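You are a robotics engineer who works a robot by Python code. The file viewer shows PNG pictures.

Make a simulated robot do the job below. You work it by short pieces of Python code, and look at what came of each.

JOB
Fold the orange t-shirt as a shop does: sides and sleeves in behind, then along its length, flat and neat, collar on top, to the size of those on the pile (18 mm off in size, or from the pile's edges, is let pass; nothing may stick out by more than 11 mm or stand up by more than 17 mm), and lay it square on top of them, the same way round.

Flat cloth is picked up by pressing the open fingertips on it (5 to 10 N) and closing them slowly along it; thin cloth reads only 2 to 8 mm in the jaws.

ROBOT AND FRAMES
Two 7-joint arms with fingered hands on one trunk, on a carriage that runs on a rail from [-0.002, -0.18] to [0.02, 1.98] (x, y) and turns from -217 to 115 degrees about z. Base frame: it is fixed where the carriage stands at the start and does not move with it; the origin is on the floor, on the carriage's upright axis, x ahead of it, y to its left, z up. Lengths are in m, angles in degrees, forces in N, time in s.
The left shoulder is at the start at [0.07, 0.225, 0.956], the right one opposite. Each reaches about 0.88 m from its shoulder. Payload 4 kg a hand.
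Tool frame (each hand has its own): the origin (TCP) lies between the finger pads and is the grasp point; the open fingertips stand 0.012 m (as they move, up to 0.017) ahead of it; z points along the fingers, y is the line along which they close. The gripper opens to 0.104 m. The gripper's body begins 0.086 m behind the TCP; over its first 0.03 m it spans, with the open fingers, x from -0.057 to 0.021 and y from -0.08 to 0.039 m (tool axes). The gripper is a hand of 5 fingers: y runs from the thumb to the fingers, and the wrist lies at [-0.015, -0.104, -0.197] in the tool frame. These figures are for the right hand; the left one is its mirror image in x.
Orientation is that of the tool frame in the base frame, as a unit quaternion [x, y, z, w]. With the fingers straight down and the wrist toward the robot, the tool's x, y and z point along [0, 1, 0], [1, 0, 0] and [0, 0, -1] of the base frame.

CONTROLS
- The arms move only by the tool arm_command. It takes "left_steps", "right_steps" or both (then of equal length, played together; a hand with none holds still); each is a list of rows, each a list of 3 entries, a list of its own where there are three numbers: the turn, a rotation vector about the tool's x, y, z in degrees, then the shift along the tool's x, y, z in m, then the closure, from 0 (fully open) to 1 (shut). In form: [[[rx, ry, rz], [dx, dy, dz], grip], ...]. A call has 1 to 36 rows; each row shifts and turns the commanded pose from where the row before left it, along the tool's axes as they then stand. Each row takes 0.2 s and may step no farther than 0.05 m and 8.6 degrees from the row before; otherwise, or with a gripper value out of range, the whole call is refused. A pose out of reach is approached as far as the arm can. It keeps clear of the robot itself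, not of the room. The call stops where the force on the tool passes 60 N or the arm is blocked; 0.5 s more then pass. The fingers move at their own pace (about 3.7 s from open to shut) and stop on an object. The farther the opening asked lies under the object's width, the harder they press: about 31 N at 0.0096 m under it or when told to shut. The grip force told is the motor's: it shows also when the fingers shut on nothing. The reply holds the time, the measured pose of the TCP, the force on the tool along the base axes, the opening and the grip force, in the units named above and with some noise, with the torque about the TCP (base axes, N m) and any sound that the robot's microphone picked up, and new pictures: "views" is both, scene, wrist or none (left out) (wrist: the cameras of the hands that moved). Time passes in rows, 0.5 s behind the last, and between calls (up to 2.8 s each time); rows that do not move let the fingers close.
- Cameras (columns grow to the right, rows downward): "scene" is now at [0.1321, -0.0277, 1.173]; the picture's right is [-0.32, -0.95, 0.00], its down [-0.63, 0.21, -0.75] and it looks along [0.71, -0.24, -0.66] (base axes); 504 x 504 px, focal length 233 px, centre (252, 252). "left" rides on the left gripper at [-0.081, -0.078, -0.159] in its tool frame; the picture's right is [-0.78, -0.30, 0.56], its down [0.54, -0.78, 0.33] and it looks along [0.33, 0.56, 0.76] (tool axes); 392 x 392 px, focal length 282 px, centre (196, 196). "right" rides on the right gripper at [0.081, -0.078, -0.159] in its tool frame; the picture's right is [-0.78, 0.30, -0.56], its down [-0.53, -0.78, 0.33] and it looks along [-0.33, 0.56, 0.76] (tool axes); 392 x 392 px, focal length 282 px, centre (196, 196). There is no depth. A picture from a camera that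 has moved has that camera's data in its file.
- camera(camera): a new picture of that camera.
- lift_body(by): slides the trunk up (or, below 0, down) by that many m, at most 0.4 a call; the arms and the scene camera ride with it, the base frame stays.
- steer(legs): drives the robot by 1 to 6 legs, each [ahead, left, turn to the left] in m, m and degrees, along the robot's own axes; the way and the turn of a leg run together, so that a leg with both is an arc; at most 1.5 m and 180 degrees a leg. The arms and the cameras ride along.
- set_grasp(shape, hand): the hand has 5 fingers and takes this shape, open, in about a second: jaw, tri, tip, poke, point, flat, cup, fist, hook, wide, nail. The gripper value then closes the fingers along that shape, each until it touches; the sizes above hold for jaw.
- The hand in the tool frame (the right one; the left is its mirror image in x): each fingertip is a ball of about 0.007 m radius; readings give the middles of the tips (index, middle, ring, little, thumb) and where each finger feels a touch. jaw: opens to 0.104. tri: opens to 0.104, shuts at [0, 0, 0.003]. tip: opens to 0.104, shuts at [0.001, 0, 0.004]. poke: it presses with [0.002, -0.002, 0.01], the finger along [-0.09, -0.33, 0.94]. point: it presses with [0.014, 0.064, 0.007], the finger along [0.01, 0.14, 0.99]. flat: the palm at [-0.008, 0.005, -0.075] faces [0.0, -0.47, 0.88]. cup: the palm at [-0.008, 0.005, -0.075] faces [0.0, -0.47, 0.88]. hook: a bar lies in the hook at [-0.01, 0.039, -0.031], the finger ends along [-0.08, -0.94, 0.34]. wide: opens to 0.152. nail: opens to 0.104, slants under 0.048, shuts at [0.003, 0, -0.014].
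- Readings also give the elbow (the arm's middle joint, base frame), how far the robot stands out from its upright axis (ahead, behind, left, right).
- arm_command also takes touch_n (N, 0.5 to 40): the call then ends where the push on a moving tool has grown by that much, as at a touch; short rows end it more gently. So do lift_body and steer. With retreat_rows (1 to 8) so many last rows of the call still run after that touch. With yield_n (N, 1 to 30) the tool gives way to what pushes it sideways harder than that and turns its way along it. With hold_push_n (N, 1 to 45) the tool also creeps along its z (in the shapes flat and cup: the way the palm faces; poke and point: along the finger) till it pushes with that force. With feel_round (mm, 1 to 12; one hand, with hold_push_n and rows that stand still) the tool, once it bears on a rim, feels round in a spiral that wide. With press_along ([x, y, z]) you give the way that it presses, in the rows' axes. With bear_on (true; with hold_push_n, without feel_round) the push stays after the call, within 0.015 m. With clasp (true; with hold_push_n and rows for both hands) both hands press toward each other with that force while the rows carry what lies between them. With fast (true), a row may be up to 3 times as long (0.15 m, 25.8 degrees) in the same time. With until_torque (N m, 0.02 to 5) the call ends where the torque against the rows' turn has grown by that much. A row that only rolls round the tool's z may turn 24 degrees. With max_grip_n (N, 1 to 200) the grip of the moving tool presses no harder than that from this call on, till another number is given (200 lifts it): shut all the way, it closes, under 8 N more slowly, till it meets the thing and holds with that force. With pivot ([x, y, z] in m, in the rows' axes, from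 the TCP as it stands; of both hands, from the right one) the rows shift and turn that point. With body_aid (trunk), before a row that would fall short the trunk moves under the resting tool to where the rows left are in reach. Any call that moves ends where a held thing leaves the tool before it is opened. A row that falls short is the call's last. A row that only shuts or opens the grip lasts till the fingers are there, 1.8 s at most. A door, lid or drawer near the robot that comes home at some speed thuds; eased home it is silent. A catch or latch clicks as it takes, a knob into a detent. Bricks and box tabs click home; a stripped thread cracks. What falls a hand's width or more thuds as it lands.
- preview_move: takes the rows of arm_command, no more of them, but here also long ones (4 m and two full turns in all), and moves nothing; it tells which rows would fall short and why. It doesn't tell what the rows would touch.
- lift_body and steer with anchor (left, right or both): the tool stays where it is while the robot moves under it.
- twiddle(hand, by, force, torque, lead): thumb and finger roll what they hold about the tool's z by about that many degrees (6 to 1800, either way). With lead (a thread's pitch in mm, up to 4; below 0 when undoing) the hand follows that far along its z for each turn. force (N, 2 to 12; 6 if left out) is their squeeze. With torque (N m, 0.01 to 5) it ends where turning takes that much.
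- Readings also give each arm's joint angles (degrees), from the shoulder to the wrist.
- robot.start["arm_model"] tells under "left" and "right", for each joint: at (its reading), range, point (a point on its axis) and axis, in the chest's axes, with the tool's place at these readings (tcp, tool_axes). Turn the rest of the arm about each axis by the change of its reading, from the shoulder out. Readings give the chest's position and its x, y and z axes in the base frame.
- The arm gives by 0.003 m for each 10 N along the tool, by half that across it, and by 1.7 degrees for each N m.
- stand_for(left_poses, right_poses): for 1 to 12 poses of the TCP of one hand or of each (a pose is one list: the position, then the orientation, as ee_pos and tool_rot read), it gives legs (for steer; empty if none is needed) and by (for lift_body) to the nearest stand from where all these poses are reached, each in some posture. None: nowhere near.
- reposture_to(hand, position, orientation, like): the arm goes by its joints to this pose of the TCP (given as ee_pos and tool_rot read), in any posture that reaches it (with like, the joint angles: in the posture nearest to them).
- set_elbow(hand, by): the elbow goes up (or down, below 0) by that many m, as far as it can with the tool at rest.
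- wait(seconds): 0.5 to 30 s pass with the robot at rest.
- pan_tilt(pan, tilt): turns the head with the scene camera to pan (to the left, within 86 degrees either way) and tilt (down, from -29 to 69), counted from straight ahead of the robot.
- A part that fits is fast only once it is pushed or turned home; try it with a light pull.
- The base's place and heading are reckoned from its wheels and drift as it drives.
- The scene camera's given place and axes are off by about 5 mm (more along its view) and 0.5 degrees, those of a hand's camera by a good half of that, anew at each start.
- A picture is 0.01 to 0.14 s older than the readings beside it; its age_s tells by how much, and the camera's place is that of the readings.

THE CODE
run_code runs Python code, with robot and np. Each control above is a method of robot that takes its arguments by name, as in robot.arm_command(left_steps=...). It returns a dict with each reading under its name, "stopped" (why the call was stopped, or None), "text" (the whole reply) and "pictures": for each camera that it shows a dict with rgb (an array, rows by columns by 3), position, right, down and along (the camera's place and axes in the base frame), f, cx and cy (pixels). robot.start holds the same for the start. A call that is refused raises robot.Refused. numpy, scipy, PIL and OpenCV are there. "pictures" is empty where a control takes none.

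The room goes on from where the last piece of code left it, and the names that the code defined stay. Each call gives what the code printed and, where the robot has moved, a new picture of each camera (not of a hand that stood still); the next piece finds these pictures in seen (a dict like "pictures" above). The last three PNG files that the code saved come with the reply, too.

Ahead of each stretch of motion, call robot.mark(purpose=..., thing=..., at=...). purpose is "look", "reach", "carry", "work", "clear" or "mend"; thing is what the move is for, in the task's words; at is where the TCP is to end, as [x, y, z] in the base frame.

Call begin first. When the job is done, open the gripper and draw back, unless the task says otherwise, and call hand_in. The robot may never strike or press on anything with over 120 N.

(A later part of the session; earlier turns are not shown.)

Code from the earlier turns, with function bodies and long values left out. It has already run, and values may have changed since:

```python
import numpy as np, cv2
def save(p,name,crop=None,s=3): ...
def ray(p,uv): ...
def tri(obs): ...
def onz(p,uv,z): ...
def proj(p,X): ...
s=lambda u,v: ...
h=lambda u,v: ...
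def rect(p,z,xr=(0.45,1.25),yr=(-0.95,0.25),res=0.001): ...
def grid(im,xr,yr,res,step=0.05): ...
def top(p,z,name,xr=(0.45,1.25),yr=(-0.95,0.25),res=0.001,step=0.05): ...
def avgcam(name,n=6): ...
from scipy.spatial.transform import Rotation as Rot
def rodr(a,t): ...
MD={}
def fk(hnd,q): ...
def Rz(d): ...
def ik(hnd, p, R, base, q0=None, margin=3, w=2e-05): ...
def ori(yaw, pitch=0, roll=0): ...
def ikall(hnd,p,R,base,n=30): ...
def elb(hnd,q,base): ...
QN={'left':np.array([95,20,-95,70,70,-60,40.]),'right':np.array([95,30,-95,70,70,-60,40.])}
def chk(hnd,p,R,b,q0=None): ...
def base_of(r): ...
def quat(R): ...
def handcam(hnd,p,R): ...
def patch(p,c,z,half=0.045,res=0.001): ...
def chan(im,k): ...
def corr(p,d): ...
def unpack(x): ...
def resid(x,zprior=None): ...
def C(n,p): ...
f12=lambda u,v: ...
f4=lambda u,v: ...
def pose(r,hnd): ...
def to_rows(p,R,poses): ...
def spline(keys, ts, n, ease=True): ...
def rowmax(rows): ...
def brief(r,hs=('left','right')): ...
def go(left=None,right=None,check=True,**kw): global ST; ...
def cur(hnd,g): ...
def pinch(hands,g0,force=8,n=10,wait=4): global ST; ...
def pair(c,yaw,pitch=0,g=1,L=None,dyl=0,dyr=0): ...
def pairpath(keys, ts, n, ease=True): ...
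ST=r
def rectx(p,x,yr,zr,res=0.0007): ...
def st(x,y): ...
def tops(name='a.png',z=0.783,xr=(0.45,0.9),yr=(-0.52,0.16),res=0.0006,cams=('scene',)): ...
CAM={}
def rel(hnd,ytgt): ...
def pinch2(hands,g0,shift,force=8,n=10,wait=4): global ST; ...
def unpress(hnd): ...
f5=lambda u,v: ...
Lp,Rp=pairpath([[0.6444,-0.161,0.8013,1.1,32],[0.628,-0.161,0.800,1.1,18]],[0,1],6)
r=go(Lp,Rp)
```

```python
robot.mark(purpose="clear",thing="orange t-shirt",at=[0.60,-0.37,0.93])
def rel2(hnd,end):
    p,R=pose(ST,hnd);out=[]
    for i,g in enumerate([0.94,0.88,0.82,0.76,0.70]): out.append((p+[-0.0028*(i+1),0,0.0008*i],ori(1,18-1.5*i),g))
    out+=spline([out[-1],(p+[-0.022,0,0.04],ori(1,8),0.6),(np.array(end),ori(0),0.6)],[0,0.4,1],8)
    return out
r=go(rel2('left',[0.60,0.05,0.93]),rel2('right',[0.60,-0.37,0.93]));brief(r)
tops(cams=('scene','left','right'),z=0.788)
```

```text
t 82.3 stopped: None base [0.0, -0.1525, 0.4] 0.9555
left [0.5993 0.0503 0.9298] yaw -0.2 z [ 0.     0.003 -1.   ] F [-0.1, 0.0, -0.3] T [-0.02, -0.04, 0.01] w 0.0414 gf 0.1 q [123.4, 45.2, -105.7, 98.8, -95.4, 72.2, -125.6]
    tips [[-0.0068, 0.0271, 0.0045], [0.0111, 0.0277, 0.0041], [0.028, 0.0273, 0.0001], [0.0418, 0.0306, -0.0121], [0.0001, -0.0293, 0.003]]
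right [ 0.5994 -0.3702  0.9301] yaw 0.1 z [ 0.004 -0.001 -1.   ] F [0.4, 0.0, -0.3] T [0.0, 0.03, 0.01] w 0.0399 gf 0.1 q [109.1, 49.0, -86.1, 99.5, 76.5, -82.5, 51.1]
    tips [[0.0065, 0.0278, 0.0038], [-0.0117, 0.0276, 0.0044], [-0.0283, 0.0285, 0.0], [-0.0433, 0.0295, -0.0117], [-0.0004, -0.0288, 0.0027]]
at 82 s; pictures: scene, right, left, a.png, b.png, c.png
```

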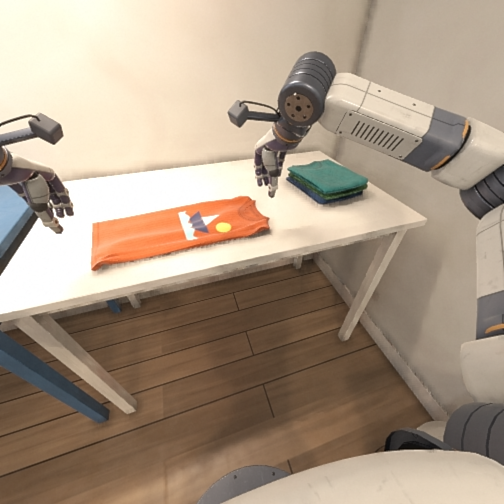

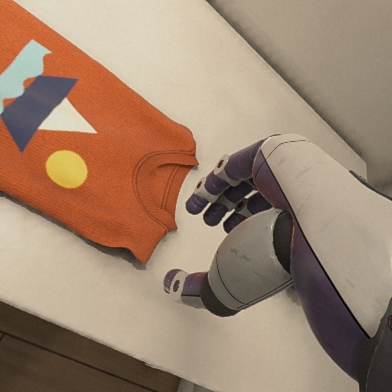

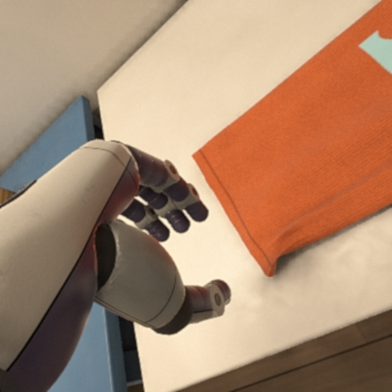

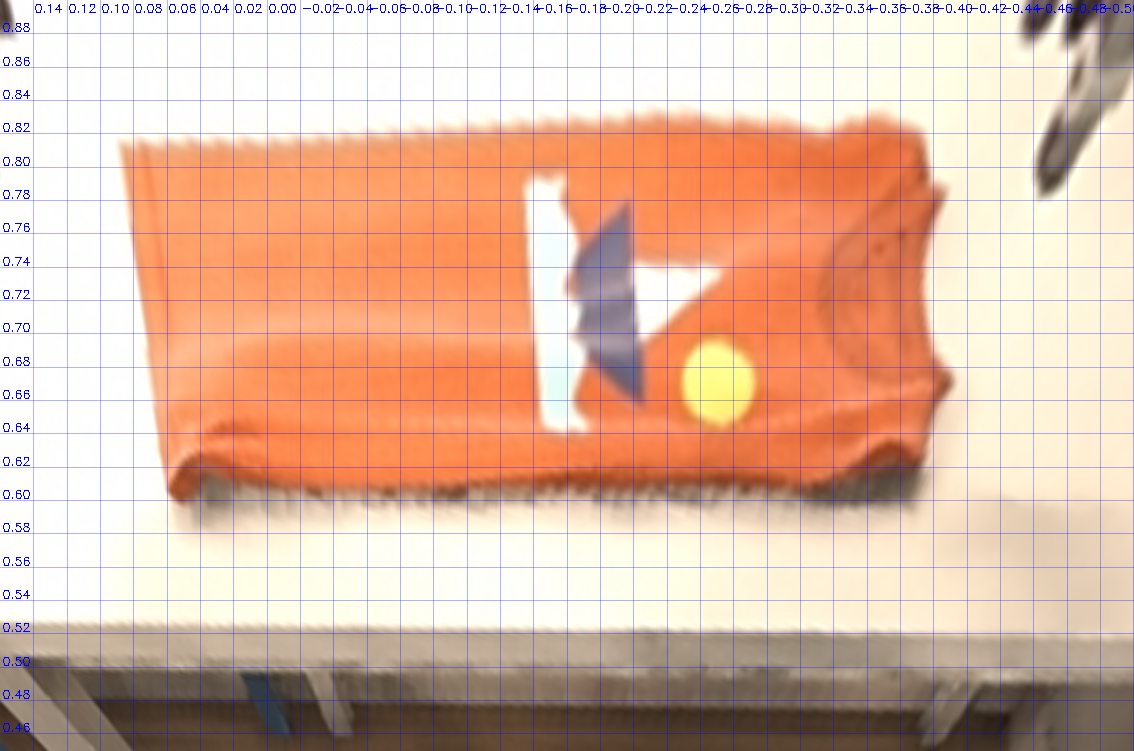

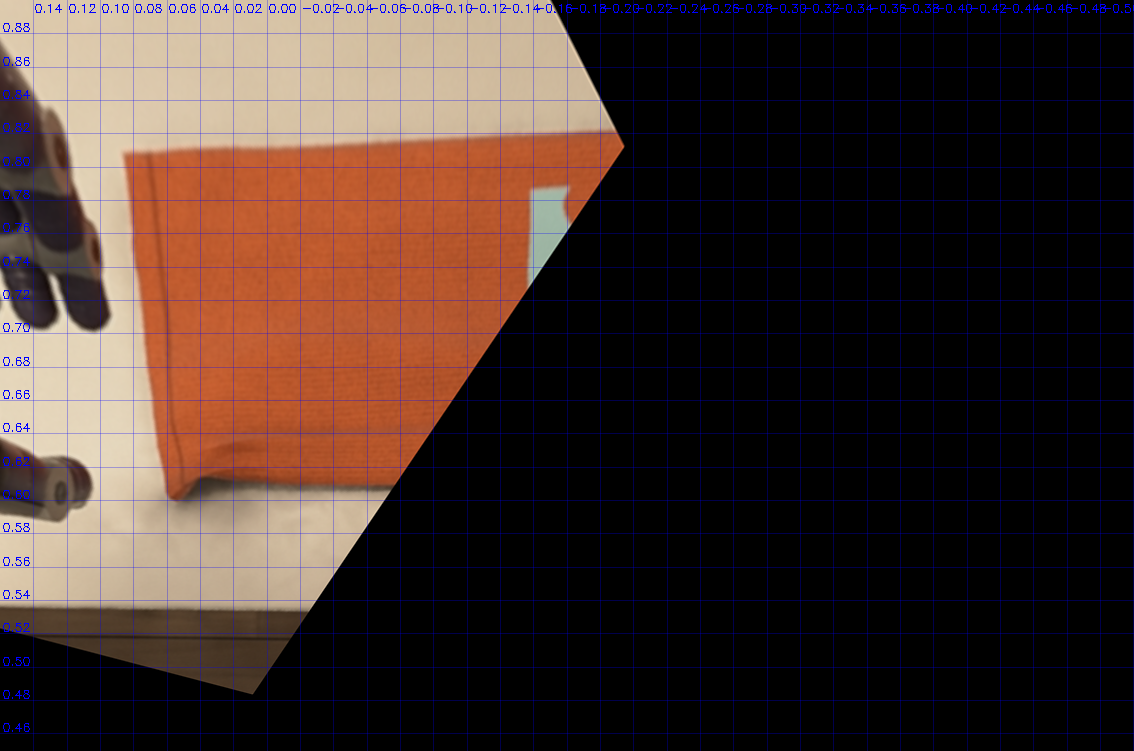

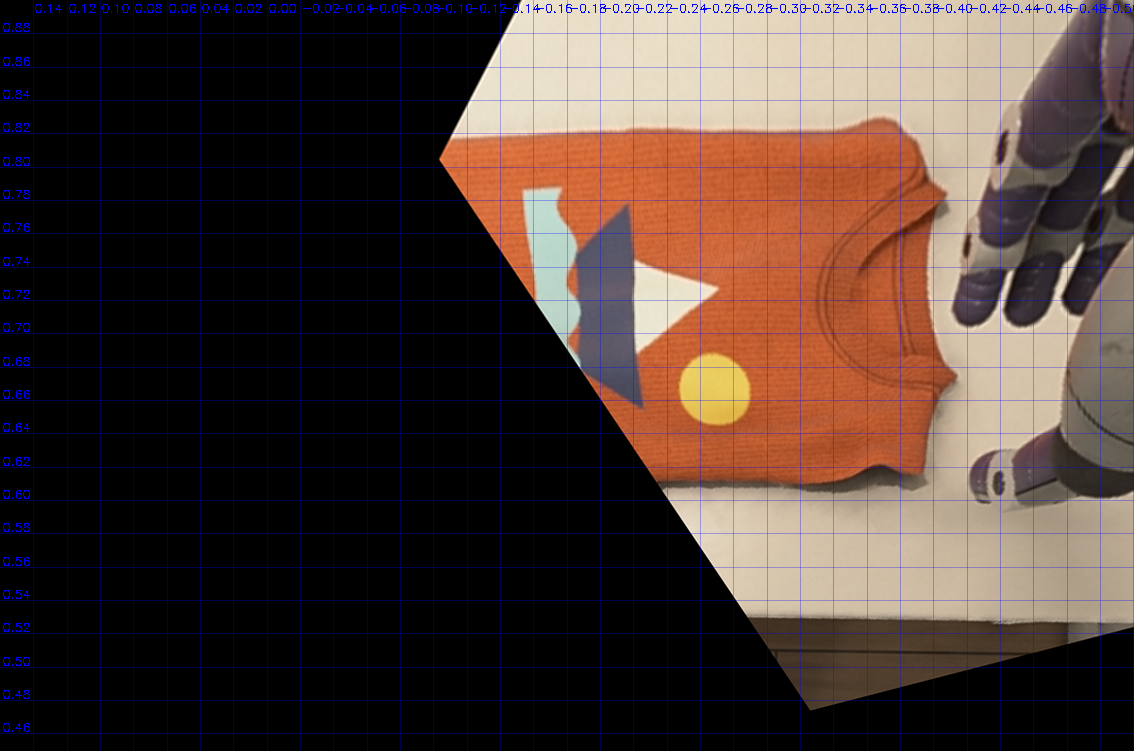

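```python
for n in ('scene','left','right'): CAM[n]=C(n,avgcam(n,8))
save(CAM['right'],'a.png',(0,60,220,290),5);save(CAM['scene'],'b.png',(80,185,290,280),7)
def omask(im):
    f=im.astype(np.float32)+1;return f[...,0]/(f[...,2]+0.5*f[...,1])
def edges(p,z,xr=(0.55,0.88),yr=(-0.44,0.10),res=0.0005,ys=None):
    im=rect(p,z,xr,yr,res);m=cv2.GaussianBlur(omask(im),(0,0),1.5)>1.25
    out={}
    for y in ys:
        c=int((yr[1]-y)/res);i=np.nonzero(m[:,c])[0]
        if len(i): out[round(y,2)]=(round(xr[1]-i.max()*res,4),round(xr[1]-i.min()*res,4))
    return out
ys=np.arange(0.06,-0.40,-0.02)
E={n:edges(CAM[n],0.787,ys=ys) for n in CAM}
for y in ys:
    y=round(y,2);print(y,[tuple(map(float,E[n].get(y,(0,0)))) for n in ('scene','left','right')])
```

```text
0.06 [(0.6255, 0.807), (0.6045, 0.81), (0.0, 0.0)]
0.04 [(0.6115, 0.8085), (0.6125, 0.811), (0.0, 0.0)]
0.02 [(0.6115, 0.808), (0.6125, 0.812), (0.0, 0.0)]
-0.0 [(0.6095, 0.808), (0.611, 0.8115), (0.0, 0.0)]
-0.02 [(0.6085, 0.8095), (0.6095, 0.812), (0.0, 0.0)]
-0.04 [(0.608, 0.8095), (0.6095, 0.813), (0.0, 0.0)]
-0.06 [(0.6075, 0.813), (0.6095, 0.814), (0.0, 0.0)]
-0.08 [(0.6075, 0.8145), (0.6135, 0.8155), (0.0, 0.0)]
-0.1 [(0.6075, 0.8155), (0.6435, 0.8165), (0.0, 0.0)]
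-0.12 [(0.608, 0.8175), (0.6725, 0.818), (0.779, 0.8175)]
-0.14 [(0.6095, 0.8195), (0.702, 0.819), (0.7495, 0.8185)]
-0.16 [(0.6085, 0.821), (0.7885, 0.8195), (0.7215, 0.819)]
-0.18 [(0.6095, 0.8225), (0.7735, 0.8205), (0.7665, 0.8205)]
-0.2 [(0.608, 0.823), (0.79, 0.8215), (0.66, 0.821)]
-0.22 [(0.6085, 0.8255), (0.0, 0.0), (0.6305, 0.823)]
-0.24 [(0.61, 0.828), (0.0, 0.0), (0.612, 0.823)]
-0.26 [(0.6105, 0.827), (0.0, 0.0), (0.612, 0.8215)]
-0.28 [(0.6105, 0.825), (0.0, 0.0), (0.612, 0.822)]
-0.3 [(0.6085, 0.8235), (0.0, 0.0), (0.6115, 0.821)]
-0.32 [(0.607, 0.8215), (0.0, 0.0), (0.61, 0.8215)]
-0.34 [(0.6115, 0.821), (0.0, 0.0), (0.611, 0.8215)]
-0.36 [(0.616, 0.8265), (0.0, 0.0), (0.6175, 0.8275)]
-0.38 [(0.622, 0.824), (0.0, 0.0), (0.617, 0.8235)]
at 82 s; pictures: a.png, b.png
```

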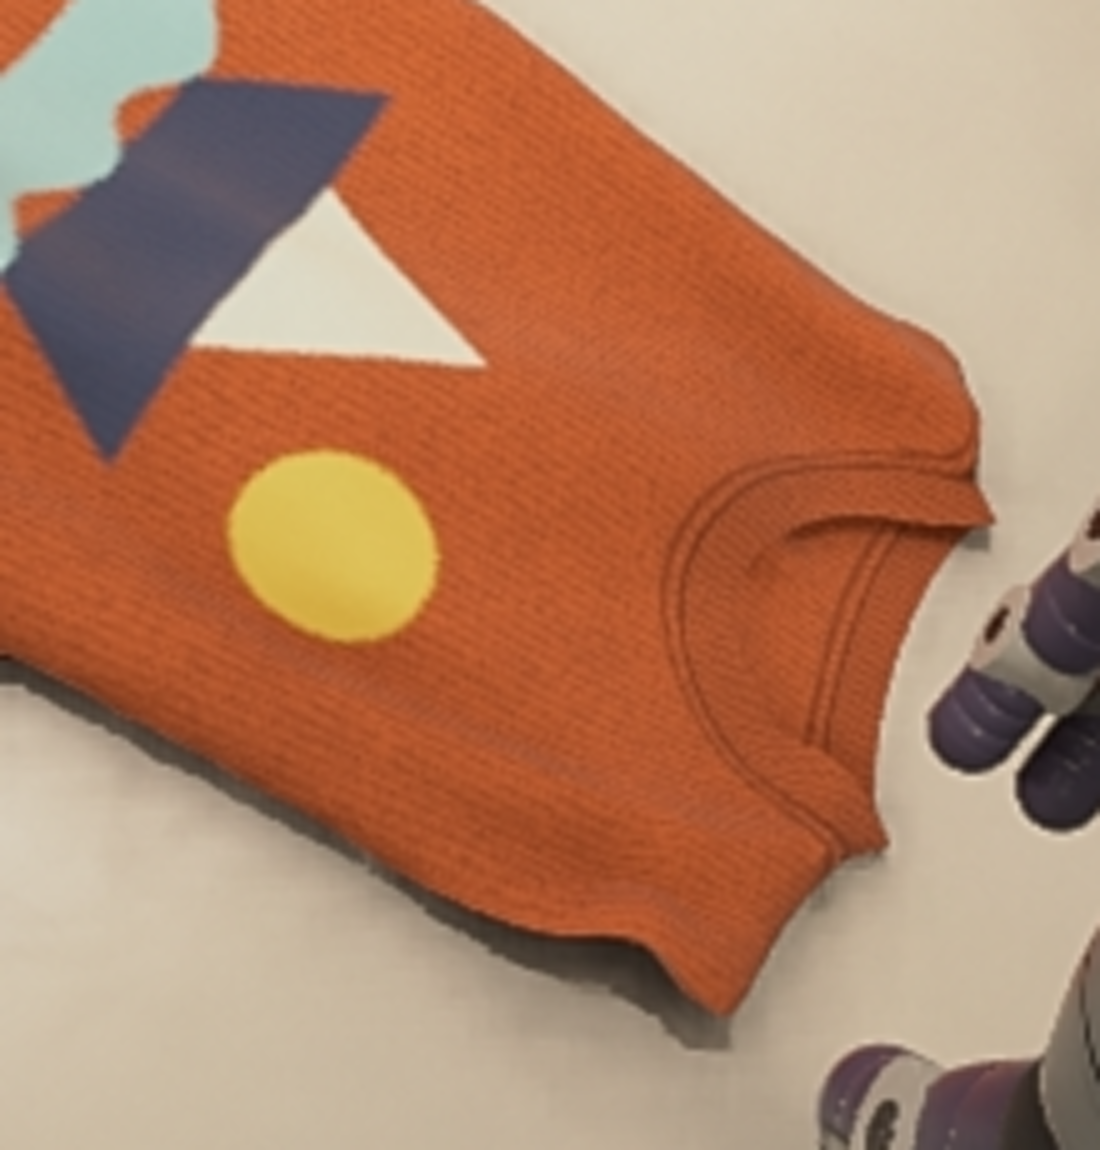

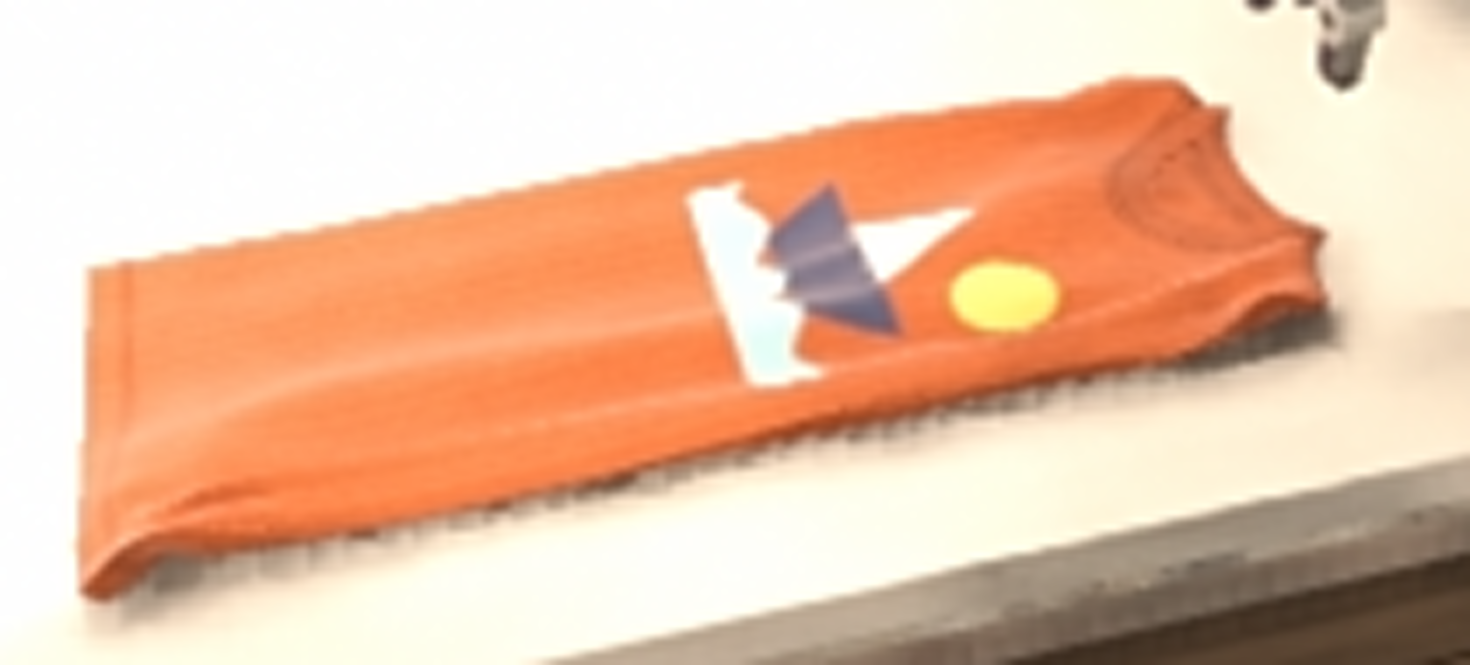

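```python
def marg(hnd,q):
    rg=MD[hnd]['rg'];return np.min(np.minimum(q-rg[:,0],rg[:,1]-q))
def pair2(c,yaw,pitch=0,g=1,L=0.153,toe=10,roll=8):
    u=Rz(yaw)@[0,1,0];c=np.array(c,float)
    B=Rz(yaw)@Rot.from_euler('y',-pitch,degrees=True).as_matrix()
    return (c+u*L/2,B@ori(-toe,0,roll),g),(c-u*L/2,B@ori(toe,0,-roll),g)
a,b_=pair2([0.714,-0.17,0.795],-88.5)
print('cams',handcam('left',a[0],a[1])['position'].round(3),handcam('right',b_[0],b_[1])['position'].round(3))
for y0 in (-0.1,0.0,0.1,0.2):
    for th in (-20,-30,-40,-50):
        b=(y0,th,0.956)
        ql,el=chk('left',a[0],a[1],b);qr,er=chk('right',b_[0],b_[1],b)
        print(y0,th,'L',ql.round(0),round(el,3),'R',qr.round(0),round(er,3),elb('left',ql,b).round(2),elb('right',qr,b).round(2))
```

```text
cams [ 0.745 -0.082  0.964] [ 0.679 -0.084  0.964]
-0.1 -20 L [ 92.  11. -83.   7. 120. -86. -78.] 0.042 R [  94.  -20.  -90.   47.   58. -103.  123.] 0.015 [0.47 0.01 0.97] [ 0.33 -0.32  0.98]
-0.1 -30 L [ 93.  22. -81.   7. 118. -92. -79.] 0.018 R [ 94. -20. -90.  59.  59. -94. 125.] 0.06 [ 0.51 -0.    0.97] [ 0.29 -0.37  0.98]
-0.1 -40 L [ 89.  40. -65.  19. 105. -96. -74.] 0.0 R [ 94. -20. -90.  68.  58. -84. 126.] 0.106 [0.54 0.01 0.96] [ 0.23 -0.41  0.98]
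-0.1 -50 L [ 84.  63. -68.  40. 113. -93. -67.] 0.0 R [ 92. -20. -90.  75.  55. -73. 126.] 0.153 [0.55 0.05 0.95] [ 0.18 -0.45  0.97]
0.0 -20 L [ 92.   3. -81.   7. 118. -77. -73.] 0.06 R [  98.   -9.  -97.   53.   65. -100.  121.] 0.0 [0.46 0.07 0.97] [ 0.32 -0.28  1.  ]
0.0 -30 L [ 92.  15. -83.   7. 120. -83. -73.] 0.035 R [ 94. -20. -90.  47.  57. -97. 115.] 0.017 [0.5  0.05 0.97] [ 0.29 -0.27  0.98]
0.0 -40 L [ 92.  26. -77.   7. 114. -89. -74.] 0.012 R [ 94. -20. -90.  58.  56. -87. 117.] 0.063 [0.52 0.03 0.97] [ 0.23 -0.31  0.98]
0.0 -50 L [ 87.  47. -66.  27. 106. -91. -66.] 0.0 R [ 93. -20. -90.  67.  55. -77. 118.] 0.11 [0.56 0.06 0.95] [ 0.18 -0.35  0.97]
0.1 -20 L [ 91.  -4. -78.   7. 115. -67. -68.] 0.087 R [ 98.   4. -97.  61.  63. -97. 116.] 0.0 [0.45 0.13 0.97] [ 0.31 -0.25  1.  ]
0.1 -30 L [ 92.   7. -84.   7. 120. -73. -68.] 0.061 R [ 97. -14. -98.  42.  64. -91. 107.] 0.0 [0.48 0.11 0.97] [ 0.28 -0.2   0.99]
0.1 -40 L [ 92.  19. -81.   7. 118. -79. -69.] 0.036 R [ 93. -20. -90.  45.  55. -87. 106.] 0.031 [0.51 0.09 0.97] [ 0.23 -0.21  0.97]
0.1 -50 L [ 93.  31. -81.   7. 117. -85. -69.] 0.015 R [ 93. -20. -90.  56.  54. -77. 108.] 0.077 [0.53 0.06 0.97] [ 0.18 -0.25  0.97]
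0.2 -20 L [ 90. -11. -77.   7. 113. -56. -64.] 0.122 R [ 97.  13. -98.  61.  61. -92. 108.] 0.0 [0.43 0.2  0.96] [ 0.28 -0.21  1.  ]
0.2 -30 L [ 91.   0. -74.   7. 110. -62. -63.] 0.094 R [ 96.  -5. -98.  42.  63. -86. 100.] 0.0 [0.46 0.17 0.96] [ 0.26 -0.15  0.99]
0.2 -40 L [ 91.  12. -76.   7. 112. -68. -64.] 0.068 R [ 93. -20. -90.  29.  55. -81.  93.] 0.015 [0.49 0.15 0.97] [ 0.23 -0.11  0.97]
0.2 -50 L [ 92.  23. -79.   7. 115. -74. -64.] 0.044 R [ 92. -20. -90.  43.  54. -74.  97.] 0.058 [0.51 0.12 0.97] [ 0.18 -0.15  0.97]
at 82 s; pictures: none, as the robot has not moved
```

```python
def spheres(hnd,p,R,elbow=None):
    sg=1 if hnd=='right' else -1;S_=[]
    def cap(a,b,r,n):
        for u in np.linspace(0,1,n): S_.append([*(np.array(a)*(1-u)+np.array(b)*u),r])
    for x in (0.008,-0.011,-0.028,-0.045):
        cap([x,0.03,0.0],[x,0.05,-0.04],0.010,3);cap([x,0.05,-0.04],[x,0.025,-0.085],0.013,3)
    cap([0,-0.03,0],[0.002,-0.05,-0.05],0.011,3);cap([0.002,-0.05,-0.06],[0.0,-0.05,-0.105],0.022,3)
    for x in (0.0,-0.036): cap([x,0.015,-0.095],[x,-0.045,-0.125],0.022,4)
    cap([-0.015,-0.06,-0.14],[-0.015,-0.09,-0.18],0.036,3);S_.append([-0.015,-0.104,-0.197,0.058])
    cap([0.02,-0.085,-0.165],[0.08,-0.09,-0.172],0.012,4);S_.append([0.085,-0.084,-0.167,0.030])
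    S_=np.array(S_);S_[:,0]*=sg;W=np.c_[S_[:,:3]@R.T+p,S_[:,3]]
    if elbow is not None:
        w=R@np.array([-0.015*sg,-0.104,-0.197])+p
        W=np.vstack([W,[[*(w*(1-u)+elbow*u),0.052] for u in np.linspace(0.15,1,8)]])
    return W
def clear(A,B):
    d=np.linalg.norm(A[:,None,:3]-B[None,:,:3],axis=2)-A[:,None,3]-B[None,:,3];return d.min()
def wrist(hnd,p,R): return np.array(p)+R@np.array([-0.015 if hnd=='right' else 0.015,-0.104,-0.197])
def shoulder(hnd,b): return Rz(b[1])@np.array([0.07,0.225 if hnd=='left' else -0.225,0])+np.array([0,b[0],b[2]])
pl_=np.array([0.787,-0.168,0.795]);pr_=np.array([0.636,-0.172,0.795])
res=[]
for yl in (-105,-97,-89,-80,-72):
  for rl in (0,-10,-18,-25,-32):
    Rl=ori(yl,0,rl);A=spheres('left',pl_,Rl)
    for yr_ in (-105,-97,-89,-80,-72):
      for rr in (0,-10,-18,-25,-32):
        Rr=ori(yr_,0,rr);c=clear(A,spheres('right',pr_,Rr))
        if c<0.004: continue
        for y0 in (-0.15,-0.08,0,0.08,0.16):
          for th in (-10,-15,-20,-25,-30,-35,-40):
            b=(y0,th,0.97)
            dl=np.linalg.norm(wrist('left',pl_,Rl)-shoulder('left',b));dr=np.linalg.norm(wrist('right',pr_,Rr)-shoulder('right',b))
            if dl>0.652 or dr>0.652: continue
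            v=Rz(-th)@(wrist('right',pr_,Rr)-shoulder('right',b));az=np.degrees(np.arctan2(v[1],v[0]))
            q2=np.degrees(np.arccos(min(1,(0.3406**2+dr**2-0.3206**2)/(2*0.3406*dr))))-az
            if q2<-19: continue
            res.append((abs(yl+89)+abs(yr_+89)+0.6*abs(rl)+1.0*abs(rr),yl,rl,yr_,rr,y0,th,round(c,3),round(dl,3),round(q2,1)))
res.sort()
for x in res[:30]: print([float(v) for v in x])
print(len(res))
```

```text
[38.0, -89.0, -10.0, -89.0, -32.0, -0.08, -20.0, 0.006, 0.647, -17.6]
[38.0, -89.0, -10.0, -89.0, -32.0, 0.08, -35.0, 0.006, 0.648, -16.9]
[42.8, -89.0, -18.0, -89.0, -32.0, -0.15, -10.0, 0.004, 0.643, -15.0]
[42.8, -89.0, -18.0, -89.0, -32.0, -0.08, -20.0, 0.004, 0.62, -17.6]
[42.8, -89.0, -18.0, -89.0, -32.0, -0.08, -15.0, 0.004, 0.64, -10.4]
[42.8, -89.0, -18.0, -89.0, -32.0, 0.0, -25.0, 0.004, 0.628, -12.6]
[42.8, -89.0, -18.0, -89.0, -32.0, 0.0, -20.0, 0.004, 0.647, -5.4]
[42.8, -89.0, -18.0, -89.0, -32.0, 0.08, -35.0, 0.004, 0.623, -16.9]
[42.8, -89.0, -18.0, -89.0, -32.0, 0.08, -30.0, 0.004, 0.643, -9.3]
[42.8, -89.0, -18.0, -89.0, -32.0, 0.16, -40.0, 0.004, 0.645, -16.5]
[43.0, -80.0, 0.0, -80.0, -25.0, 0.0, -30.0, 0.005, 0.65, -18.4]
[47.0, -89.0, -25.0, -89.0, -32.0, -0.15, -10.0, 0.012, 0.62, -15.0]
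[47.0, -89.0, -25.0, -89.0, -32.0, -0.08, -20.0, 0.012, 0.598, -17.6]
[47.0, -89.0, -25.0, -89.0, -32.0, -0.08, -15.0, 0.012, 0.618, -10.4]
[47.0, -89.0, -25.0, -89.0, -32.0, -0.08, -10.0, 0.012, 0.638, -3.3]
[47.0, -89.0, -25.0, -89.0, -32.0, 0.0, -25.0, 0.012, 0.606, -12.6]
[47.0, -89.0, -25.0, -89.0, -32.0, 0.0, -20.0, 0.012, 0.626, -5.4]
[47.0, -89.0, -25.0, -89.0, -32.0, 0.0, -15.0, 0.012, 0.646, 1.8]
[47.0, -89.0, -25.0, -89.0, -32.0, 0.08, -35.0, 0.012, 0.603, -16.9]
[47.0, -89.0, -25.0, -89.0, -32.0, 0.08, -30.0, 0.012, 0.622, -9.3]
[47.0, -89.0, -25.0, -89.0, -32.0, 0.08, -25.0, 0.012, 0.642, -1.9]
[47.0, -89.0, -25.0, -89.0, -32.0, 0.16, -40.0, 0.012, 0.626, -16.5]
[47.0, -89.0, -25.0, -89.0, -32.0, 0.16, -35.0, 0.012, 0.645, -8.3]
[47.0, -89.0, -10.0, -80.0, -32.0, -0.15, -15.0, 0.017, 0.65, -17.3]
[47.0, -89.0, -10.0, -80.0, -32.0, -0.08, -20.0, 0.017, 0.647, -12.8]
[47.0, -89.0, -10.0, -80.0, -32.0, 0.0, -30.0, 0.017, 0.634, -15.1]
[47.0, -89.0, -10.0, -80.0, -32.0, 0.08, -35.0, 0.017, 0.648, -12.2]
[48.0, -97.0, -25.0, -89.0, -25.0, -0.15, -10.0, 0.007, 0.633, -17.1]
[48.0, -97.0, -25.0, -89.0, -25.0, -0.08, -15.0, 0.007, 0.63, -12.6]
[48.0, -97.0, -25.0, -89.0, -25.0, -0.08, -10.0, 0.007, 0.65, -5.1]
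740
at 82 s; pictures: none, as the robot has not moved
```

```python
robot.mark(purpose="reach",thing="orange t-shirt",at=[0.787,-0.17,0.90])
m=np.radians(-13.8);dy=0.1525
r=robot.steer(legs=[[dy*np.sin(m),dy*np.cos(m),-28.4]]);ST=r
r=robot.set_grasp(shape='tip',hand='right');ST=r;brief(r)
tops(cams=('scene',),z=0.788)
```

```text
t 85.3 stopped: None base [0.0008, 0.0023, -27.2] 0.9555
left [ 0.6253 -0.1009  0.9302] yaw -27.9 z [ 0.002  0.001 -1.   ] F [-0.1, -0.3, -0.2] T [0.02, -0.02, 0.02] w 0.0414 gf 0.1 q [123.4, 45.1, -105.7, 98.7, -95.4, 72.2, -125.6]
    tips [[-0.0068, 0.0271, 0.0045], [0.0111, 0.0277, 0.0041], [0.028, 0.0273, 0.0001], [0.0418, 0.0306, -0.0121], [0.0001, -0.0293, 0.003]]
right [ 0.4293 -0.4726  0.9299] yaw -27.7 z [ 0.005 -0.004 -1.   ] F [0.1, -0.1, 0.0] T [0.01, 0.02, 0.01] w 0.0981 gf 0.1 q [109.1, 49.0, -86.1, 99.5, 76.4, -82.5, 51.1]
    tips [[-0.0006, 0.0576, 0.0026], [-0.0088, -0.0045, -0.0434], [-0.0255, -0.0087, -0.0504], [-0.0375, -0.0089, -0.0557], [0.0003, -0.0588, 0.0023]]
at 85 s; pictures: scene, right, left, a.png
```

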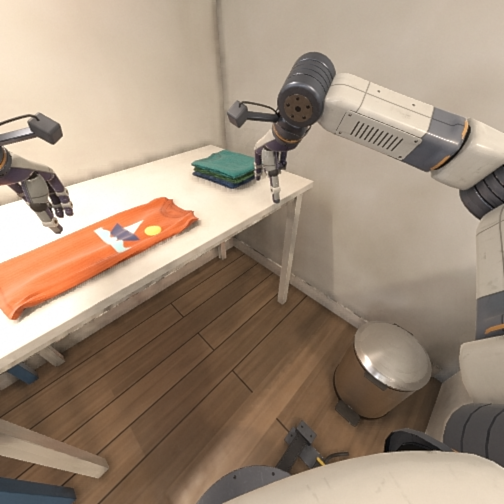

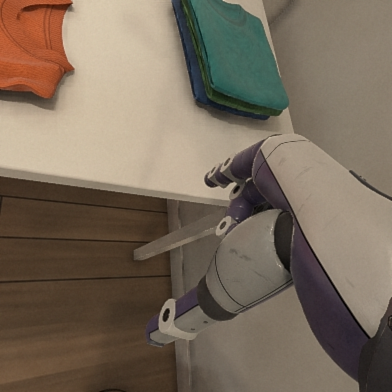

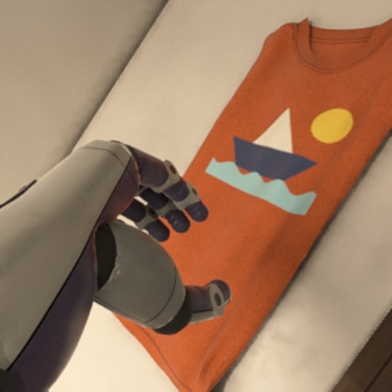

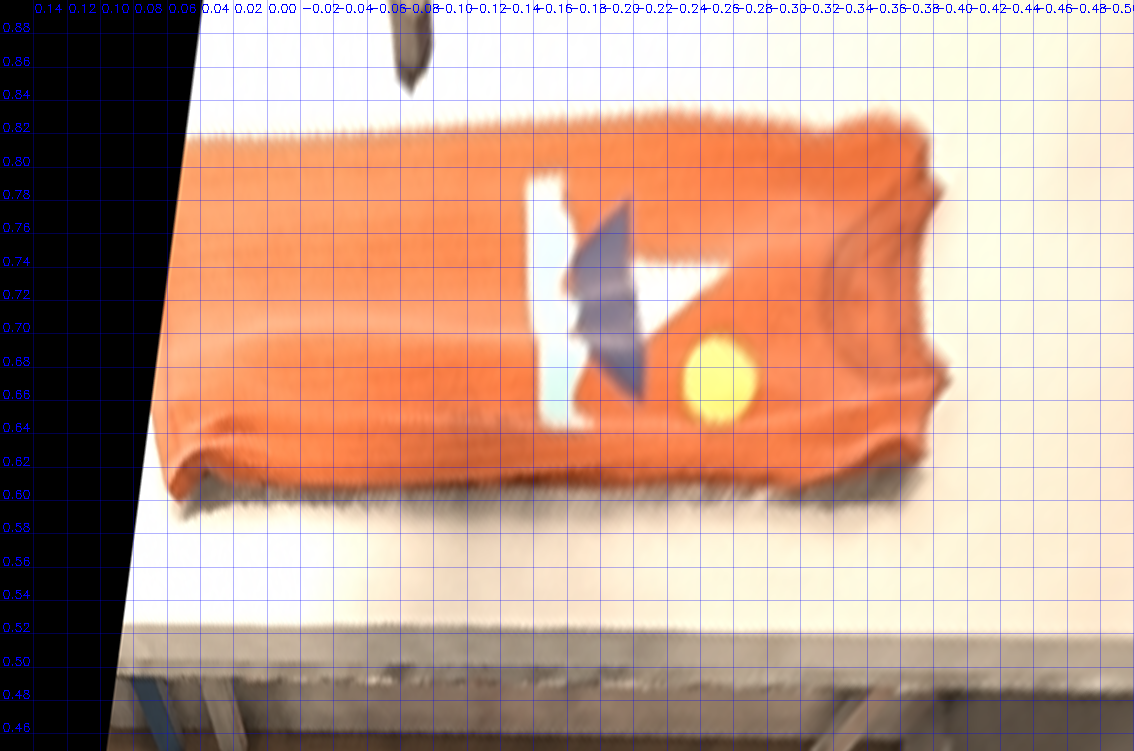

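```python
b=base_of(ST)
pl_=np.array([0.787,-0.1627,0.794]);pr_=np.array([0.636,-0.1653,0.794])
for yl,rl,yr_,rr in [(-89,-12,-84,-28),(-89,-15,-82,-27),(-86,-12,-80,-26),(-89,-18,-85,-30),(-89,-10,-80,-30)]:
    Rl,Rr=ori(yl,0,rl),ori(yr_,0,rr)
    ql,el=chk('left',pl_,Rl,b);qr,er=chk('right',pr_,Rr,b)
    print((yl,rl,yr_,rr),ql.round(0),round(el,4),qr.round(0),round(er,4),round(clear(spheres('left',pl_,Rl,elb('left',ql,b)),spheres('right',pr_,Rr,elb('right',qr,b))),3))
REL={'left':(np.array([0,0.0755,0]),ori(0,0,-12)),'right':(np.array([0,-0.0755,0]),ori(6,0,-29))}
def rig(c,yaw,pitch=0,g=1):
    B=Rz(yaw)@Rot.from_euler('y',-pitch,degrees=True).as_matrix()
    return [(np.array(c)+B@REL[k][0],B@REL[k][1],g) for k in ('left','right')]
ql,qr=QN['left'],QN['right']
for c,yaw,pit,bb in [([0.7115,-0.164,0.794],-89,0,b),([0.70,-0.164,0.9],-89,0,b),([0.68,-0.164,1.05],-89,0,b),([0.62,-0.2,1.06],-60,0,b),([0.62,-0.25,1.06],-27,10,b),([0.67,-0.12,1.06],0,10,(-0.18,0,.956)),([0.85,-0.12,1.03],0,40,(-0.18,0,.956)),([0.72,-0.12,0.9],0,35,(-0.18,0,.956)),([0.6,-0.12,0.81],0,20,(-0.18,0,.956))]:
    a,b2=rig(c,yaw,pit);ql,el=ik('left',a[0],a[1],bb,ql);qr,er=ik('right',b2[0],b2[1],bb,qr)
    print(c,yaw,ql.round(0),round(el,3),qr.round(0),round(er,3),round(clear(spheres('left',a[0],a[1],elb('left',ql,bb)),spheres('right',b2[0],b2[1],elb('right',qr,bb))),3))
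```

```text
(-89, -12, -84, -28) [ 87.  24. -71.  38.  97. -67. -56.] 0.0 [ 92. -12. -92.  64.  49. -96. 140.] 0.0 0.0
(-89, -15, -82, -27) [ 87.  26. -73.  44.  95. -63. -54.] 0.0 [ 93. -12. -92.  64.  49. -95. 138.] 0.0 0.0
(-86, -12, -80, -26) [ 87.  25. -73.  41.  96. -65. -51.] 0.0 [ 93. -11. -92.  64.  50. -95. 136.] 0.0 -0.003
(-89, -18, -85, -30) [ 87.  28. -75.  48.  94. -60. -52.] 0.0 [ 91. -12. -92.  65.  47. -97. 142.] 0.0 0.004
(-89, -10, -80, -30) [ 88.  22. -70.  33.  97. -69. -58.] 0.0 [ 91.  -9. -91.  69.  45. -95. 139.] 0.0 0.012
[0.7115, -0.164, 0.794] -89 [ 87.  24. -71.  38.  97. -67. -56.] 0.0 [ 92. -11. -92.  65.  47. -96. 140.] 0.0 0.004
[0.7, -0.164, 0.9] -89 [ 97.  22. -71.  35.  97. -75. -53.] 0.0 [ 101.  -11.  -85.   66.   53. -102.  135.] 0.0 0.004
[0.68, -0.164, 1.05] -89 [114.   8. -61.   7.  88. -88. -61.] 0.008 [ 116.  -13.  -77.   54.   59. -108.  123.] 0.0 0.004
[0.62, -0.2, 1.06] -60 [109.  24. -65.  59.  76. -90.  -3.] 0.0 [110.  13. -68.  83.  64. -97. 101.] 0.0 0.004
[0.62, -0.25, 1.06] -27 [110.  22. -70.  74.  56. -98.  40.] 0.0 [100.  23. -60.  75.  73. -74.  53.] 0.0 0.004
[0.67, -0.12, 1.06] 0 [109.  22. -70.  73.  56. -97.  40.] 0.0 [100.  22. -60.  75.  73. -74.  53.] 0.0 0.004
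[0.85, -0.12, 1.03] 0 [100.  15. -79.  54.  27. -58.  51.] 0.0 [ 94.  11. -63.  45.  65. -32.  26.] 0.0 0.004
[0.72, -0.12, 0.9] 0 [ 90.  32. -82.  97.  20. -78.  68.] 0.0 [ 70.  27. -56.  92.  33. -47.  56.] 0.0 0.004
[0.6, -0.12, 0.81] 0 [ 85.  38. -84. 116.  30. -92.  72.] 0.0 [ 60.  35. -57. 113.  34. -61.  69.] 0.0 0.004
at 85 s; pictures: none, as the robot has not moved
```

```python
REL={'left':(np.array([0,0.0755,0]),ori(-1,0,-10)),'right':(np.array([0,-0.0755,0]),ori(9,0,-31))}
a,b2=rig([0.7115,-0.164,0.794],-89)
print(clear(spheres('left',a[0],a[1]),spheres('right',b2[0],b2[1])))
r=robot.set_grasp(shape='tip',hand='left');ST=r
pt=a[0]+np.array([-0.01,0,0.095]);q,e=chk('left',pt,a[1],base_of(ST));print(q.round(0),e)
robot.mark(purpose="reach",thing="orange t-shirt",at=a[0].round(3).tolist())
r=robot.reposture_to(hand='left',position=pt.tolist(),orientation=quat(a[1]),like=q.tolist());ST=r;brief(r)
```

```text
0.015858836448720742
[ 97.  20. -70.  30.  98. -77. -56.] 5.3013266812379e-05
t 92.4 stopped: None base [0.0008, 0.0023, -27.2] 0.9545
left [ 0.7764 -0.1627  0.889 ] yaw -90.1 z [ 0.171  0.002 -0.985] F [0.0, -0.2, -0.3] T [0.0, 0.0, 0.0] w 0.0936 gf 0.1 q [97.3, 20.7, -72.3, 30.7, 100.2, -76.7, -56.3]
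    tips [[-0.0005, 0.0546, 0.0041], [0.009, -0.0043, -0.047], [0.0248, -0.0071, -0.0549], [0.0364, -0.008, -0.0607], [-0.0002, -0.0596, 0.0004]]
right [ 0.4293 -0.4727  0.93  ] yaw -27.7 z [ 0.005 -0.004 -1.   ] F [0.4, 0.0, -0.2] T [-0.01, 0.05, -0.01] w 0.0984 gf 0.1 q [109.2, 49.0, -86.1, 99.4, 76.5, -82.5, 51.0]
    tips [[-0.0006, 0.0576, 0.0026], [-0.0094, -0.0043, -0.0465], [-0.0248, -0.0067, -0.0545], [-0.0359, -0.0084, -0.0609], [-0.0005, -0.0599, 0.0015]]
at 92 s; pictures: scene, left
```

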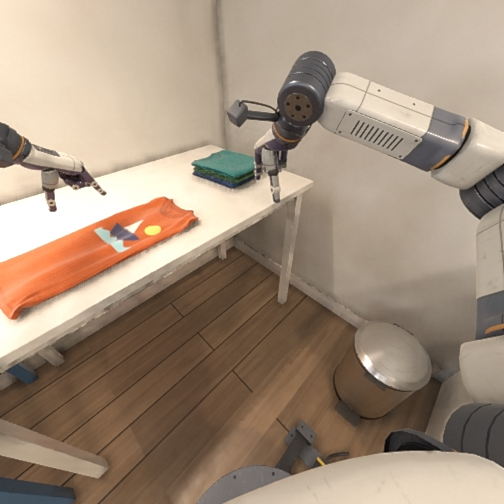

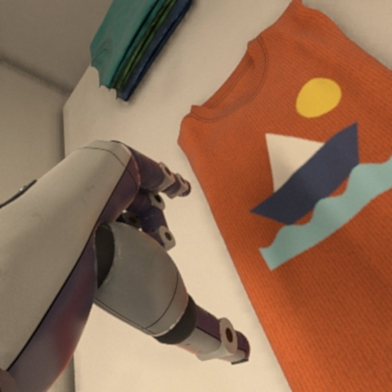

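```python
a,b2=rig([0.7115,-0.164,0.825],-89,g=0.5)
Lp=spline([cur('left',0),a],[0,1],16)
Rp=spline([cur('right',0),(np.array([0.555,-0.24,0.89]),ori(-68,0,-26),0.4),b2],[0,0.65,1],16)
print([round(clear(spheres('left',l[0],l[1]),spheres('right',r_[0],r_[1])),3) for l,r_ in zip(Lp,Rp)],rowmax(to_rows(*pose(ST,'right'),Rp)))
r=go(Lp,Rp);brief(r)
tops(cams=('scene','left','right'),z=0.79,xr=(0.56,0.86),yr=(-0.34,-0.02),res=0.0004)
```

```text
[np.float64(0.318), np.float64(0.299), np.float64(0.278), np.float64(0.256), np.float64(0.232), np.float64(0.208), np.float64(0.185), np.float64(0.163), np.float64(0.142), np.float64(0.123), np.float64(0.101), np.float64(0.08), np.float64(0.06), np.float64(0.042), np.float64(0.027), np.float64(0.016)] (np.float64(5.7), np.float64(0.0307))
t 98.2 stopped: None base [0.0008, 0.0023, -27.2] 0.9547
left [ 0.7887 -0.1631  0.825 ] yaw -90.1 z [ 0.177 -0.004 -0.984] F [-0.4, 0.0, 0.0] T [-0.01, -0.05, 0.03] w 0.0513 gf 0.1 q [91.1, 21.1, -71.0, 30.6, 99.3, -71.7, -59.7]
    tips [[0.0001, 0.0324, 0.0033], [0.009, -0.0043, -0.047], [0.0248, -0.0071, -0.0549], [0.0364, -0.008, -0.0607], [0.0001, -0.0334, 0.003]]
right [ 0.6356 -0.1655  0.8244] yaw -79.8 z [ 0.506  0.093 -0.857] F [0.1, -0.2, 0.2] T [0.02, 0.03, 0.03] w 0.051 gf 0.1 q [96.8, -9.5, -93.3, 68.7, 51.4, -93.0, 140.3]
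    tips [[-0.0001, 0.0331, 0.0046], [-0.0094, -0.0043, -0.0465], [-0.0248, -0.0067, -0.0545], [-0.0354, -0.0078, -0.0623], [-0.0002, -0.0342, 0.003]]
at 98 s; pictures: scene, right, left, a.png, b.png, c.png
```

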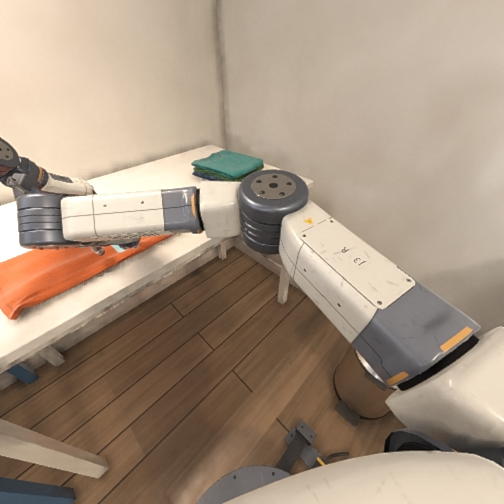

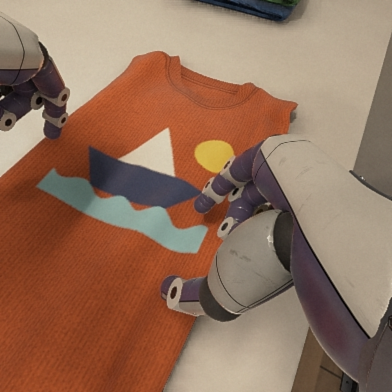

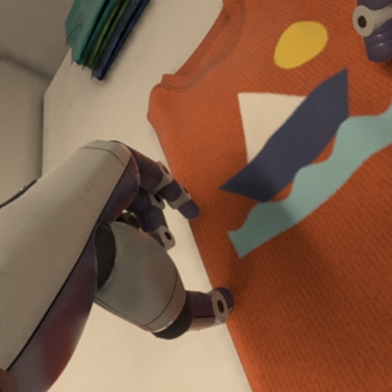

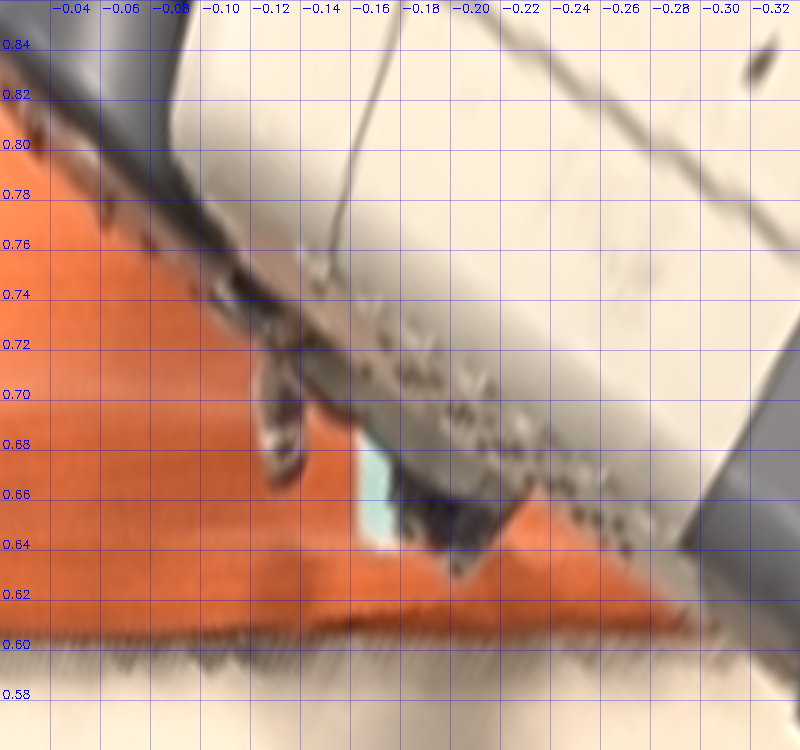

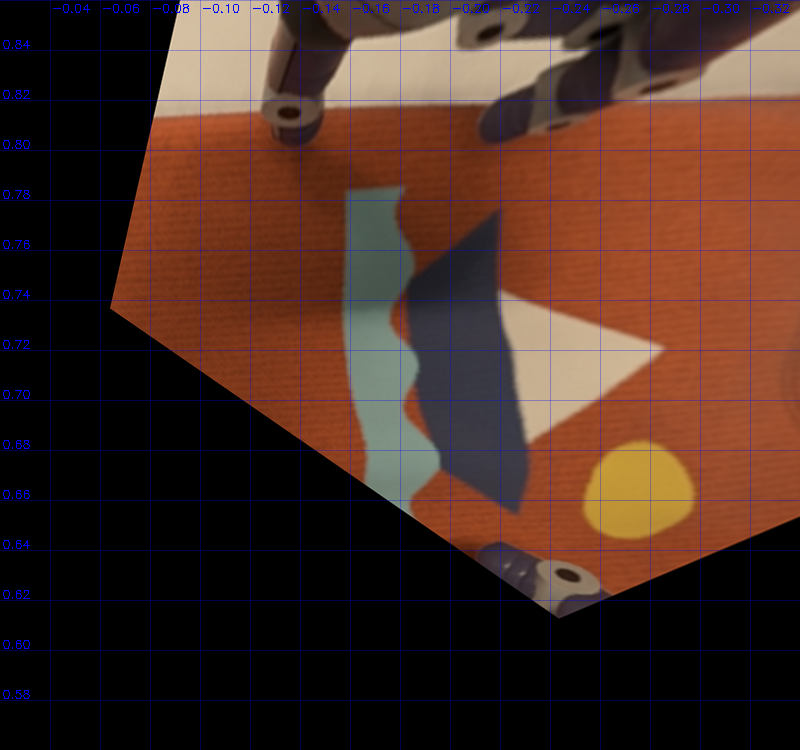

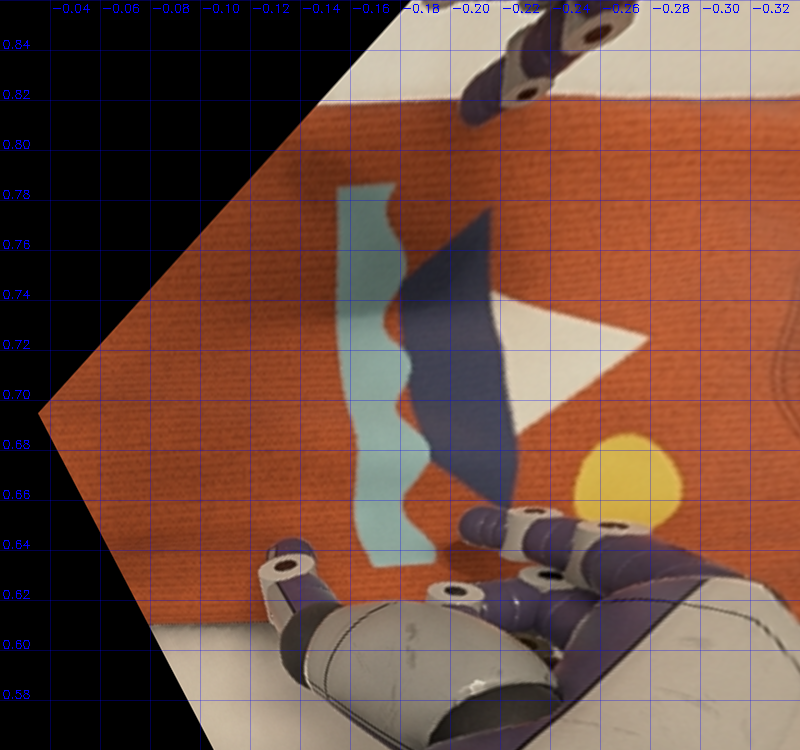

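```python
REL['right']=(REL['right'][0],REL['right'][1]@Rot.from_euler('x',-1.0,degrees=True).as_matrix())
a,b2=rig([0.7115,-0.164,0.7965],-89,g=0.5)
r=go(spline([cur('left',.5),a],[0,1],4),spline([cur('right',.5),b2],[0,1],4),views='none')
pa=(a[1].T@[0,0,-1]+b2[1].T@[0,0,-1]);pa/=np.linalg.norm(pa);print(pa)
robot.mark(purpose="work",thing="orange t-shirt",at=[0.636,-0.165,0.793])
rows=[[[0,0,0],[0,0,0],0.5]]*5
r=robot.arm_command(left_steps=rows,right_steps=rows,hold_push_n=7,press_along=pa.tolist(),views='none');ST=r;brief(r)
```

```text
[-0.35021902 -0.00760745  0.93663694]
t 101.0 stopped: None base [0.0008, 0.0023, -27.2] 0.9559
left [ 0.7847 -0.1626  0.7943] yaw -89.4 z [ 0.175 -0.001 -0.985] F [1.5, -0.1, 6.8] T [-0.14, -0.08, 0.07] w 0.0513 gf 0.1 q [87.5, 23.0, -70.8, 34.9, 98.2, -68.6, -57.9]
    tips [[0.0001, 0.0324, 0.0033], [0.009, -0.0043, -0.047], [0.0248, -0.0071, -0.0549], [0.0364, -0.008, -0.0607], [0.0011, -0.0343, 0.0033]]
right [ 0.6364 -0.165   0.7942] yaw -80.7 z [ 0.518  0.07  -0.853] F [0.0, -0.5, 6.8] T [0.1, 0.06, 0.05] w 0.0516 gf 0.1 q [91.9, -10.3, -93.3, 68.1, 45.8, -93.5, 141.6]
    tips [[-0.0001, 0.0331, 0.0046], [-0.0094, -0.0043, -0.0465], [-0.0248, -0.0067, -0.0545], [-0.0354, -0.0078, -0.0623], [0.0008, -0.0344, 0.0035]]
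    left_mean force [0.88, -0.11, 4.33]
    right_mean force [-0.16, -0.43, 4.76]
at 101 s; pictures: scene, right, left
```

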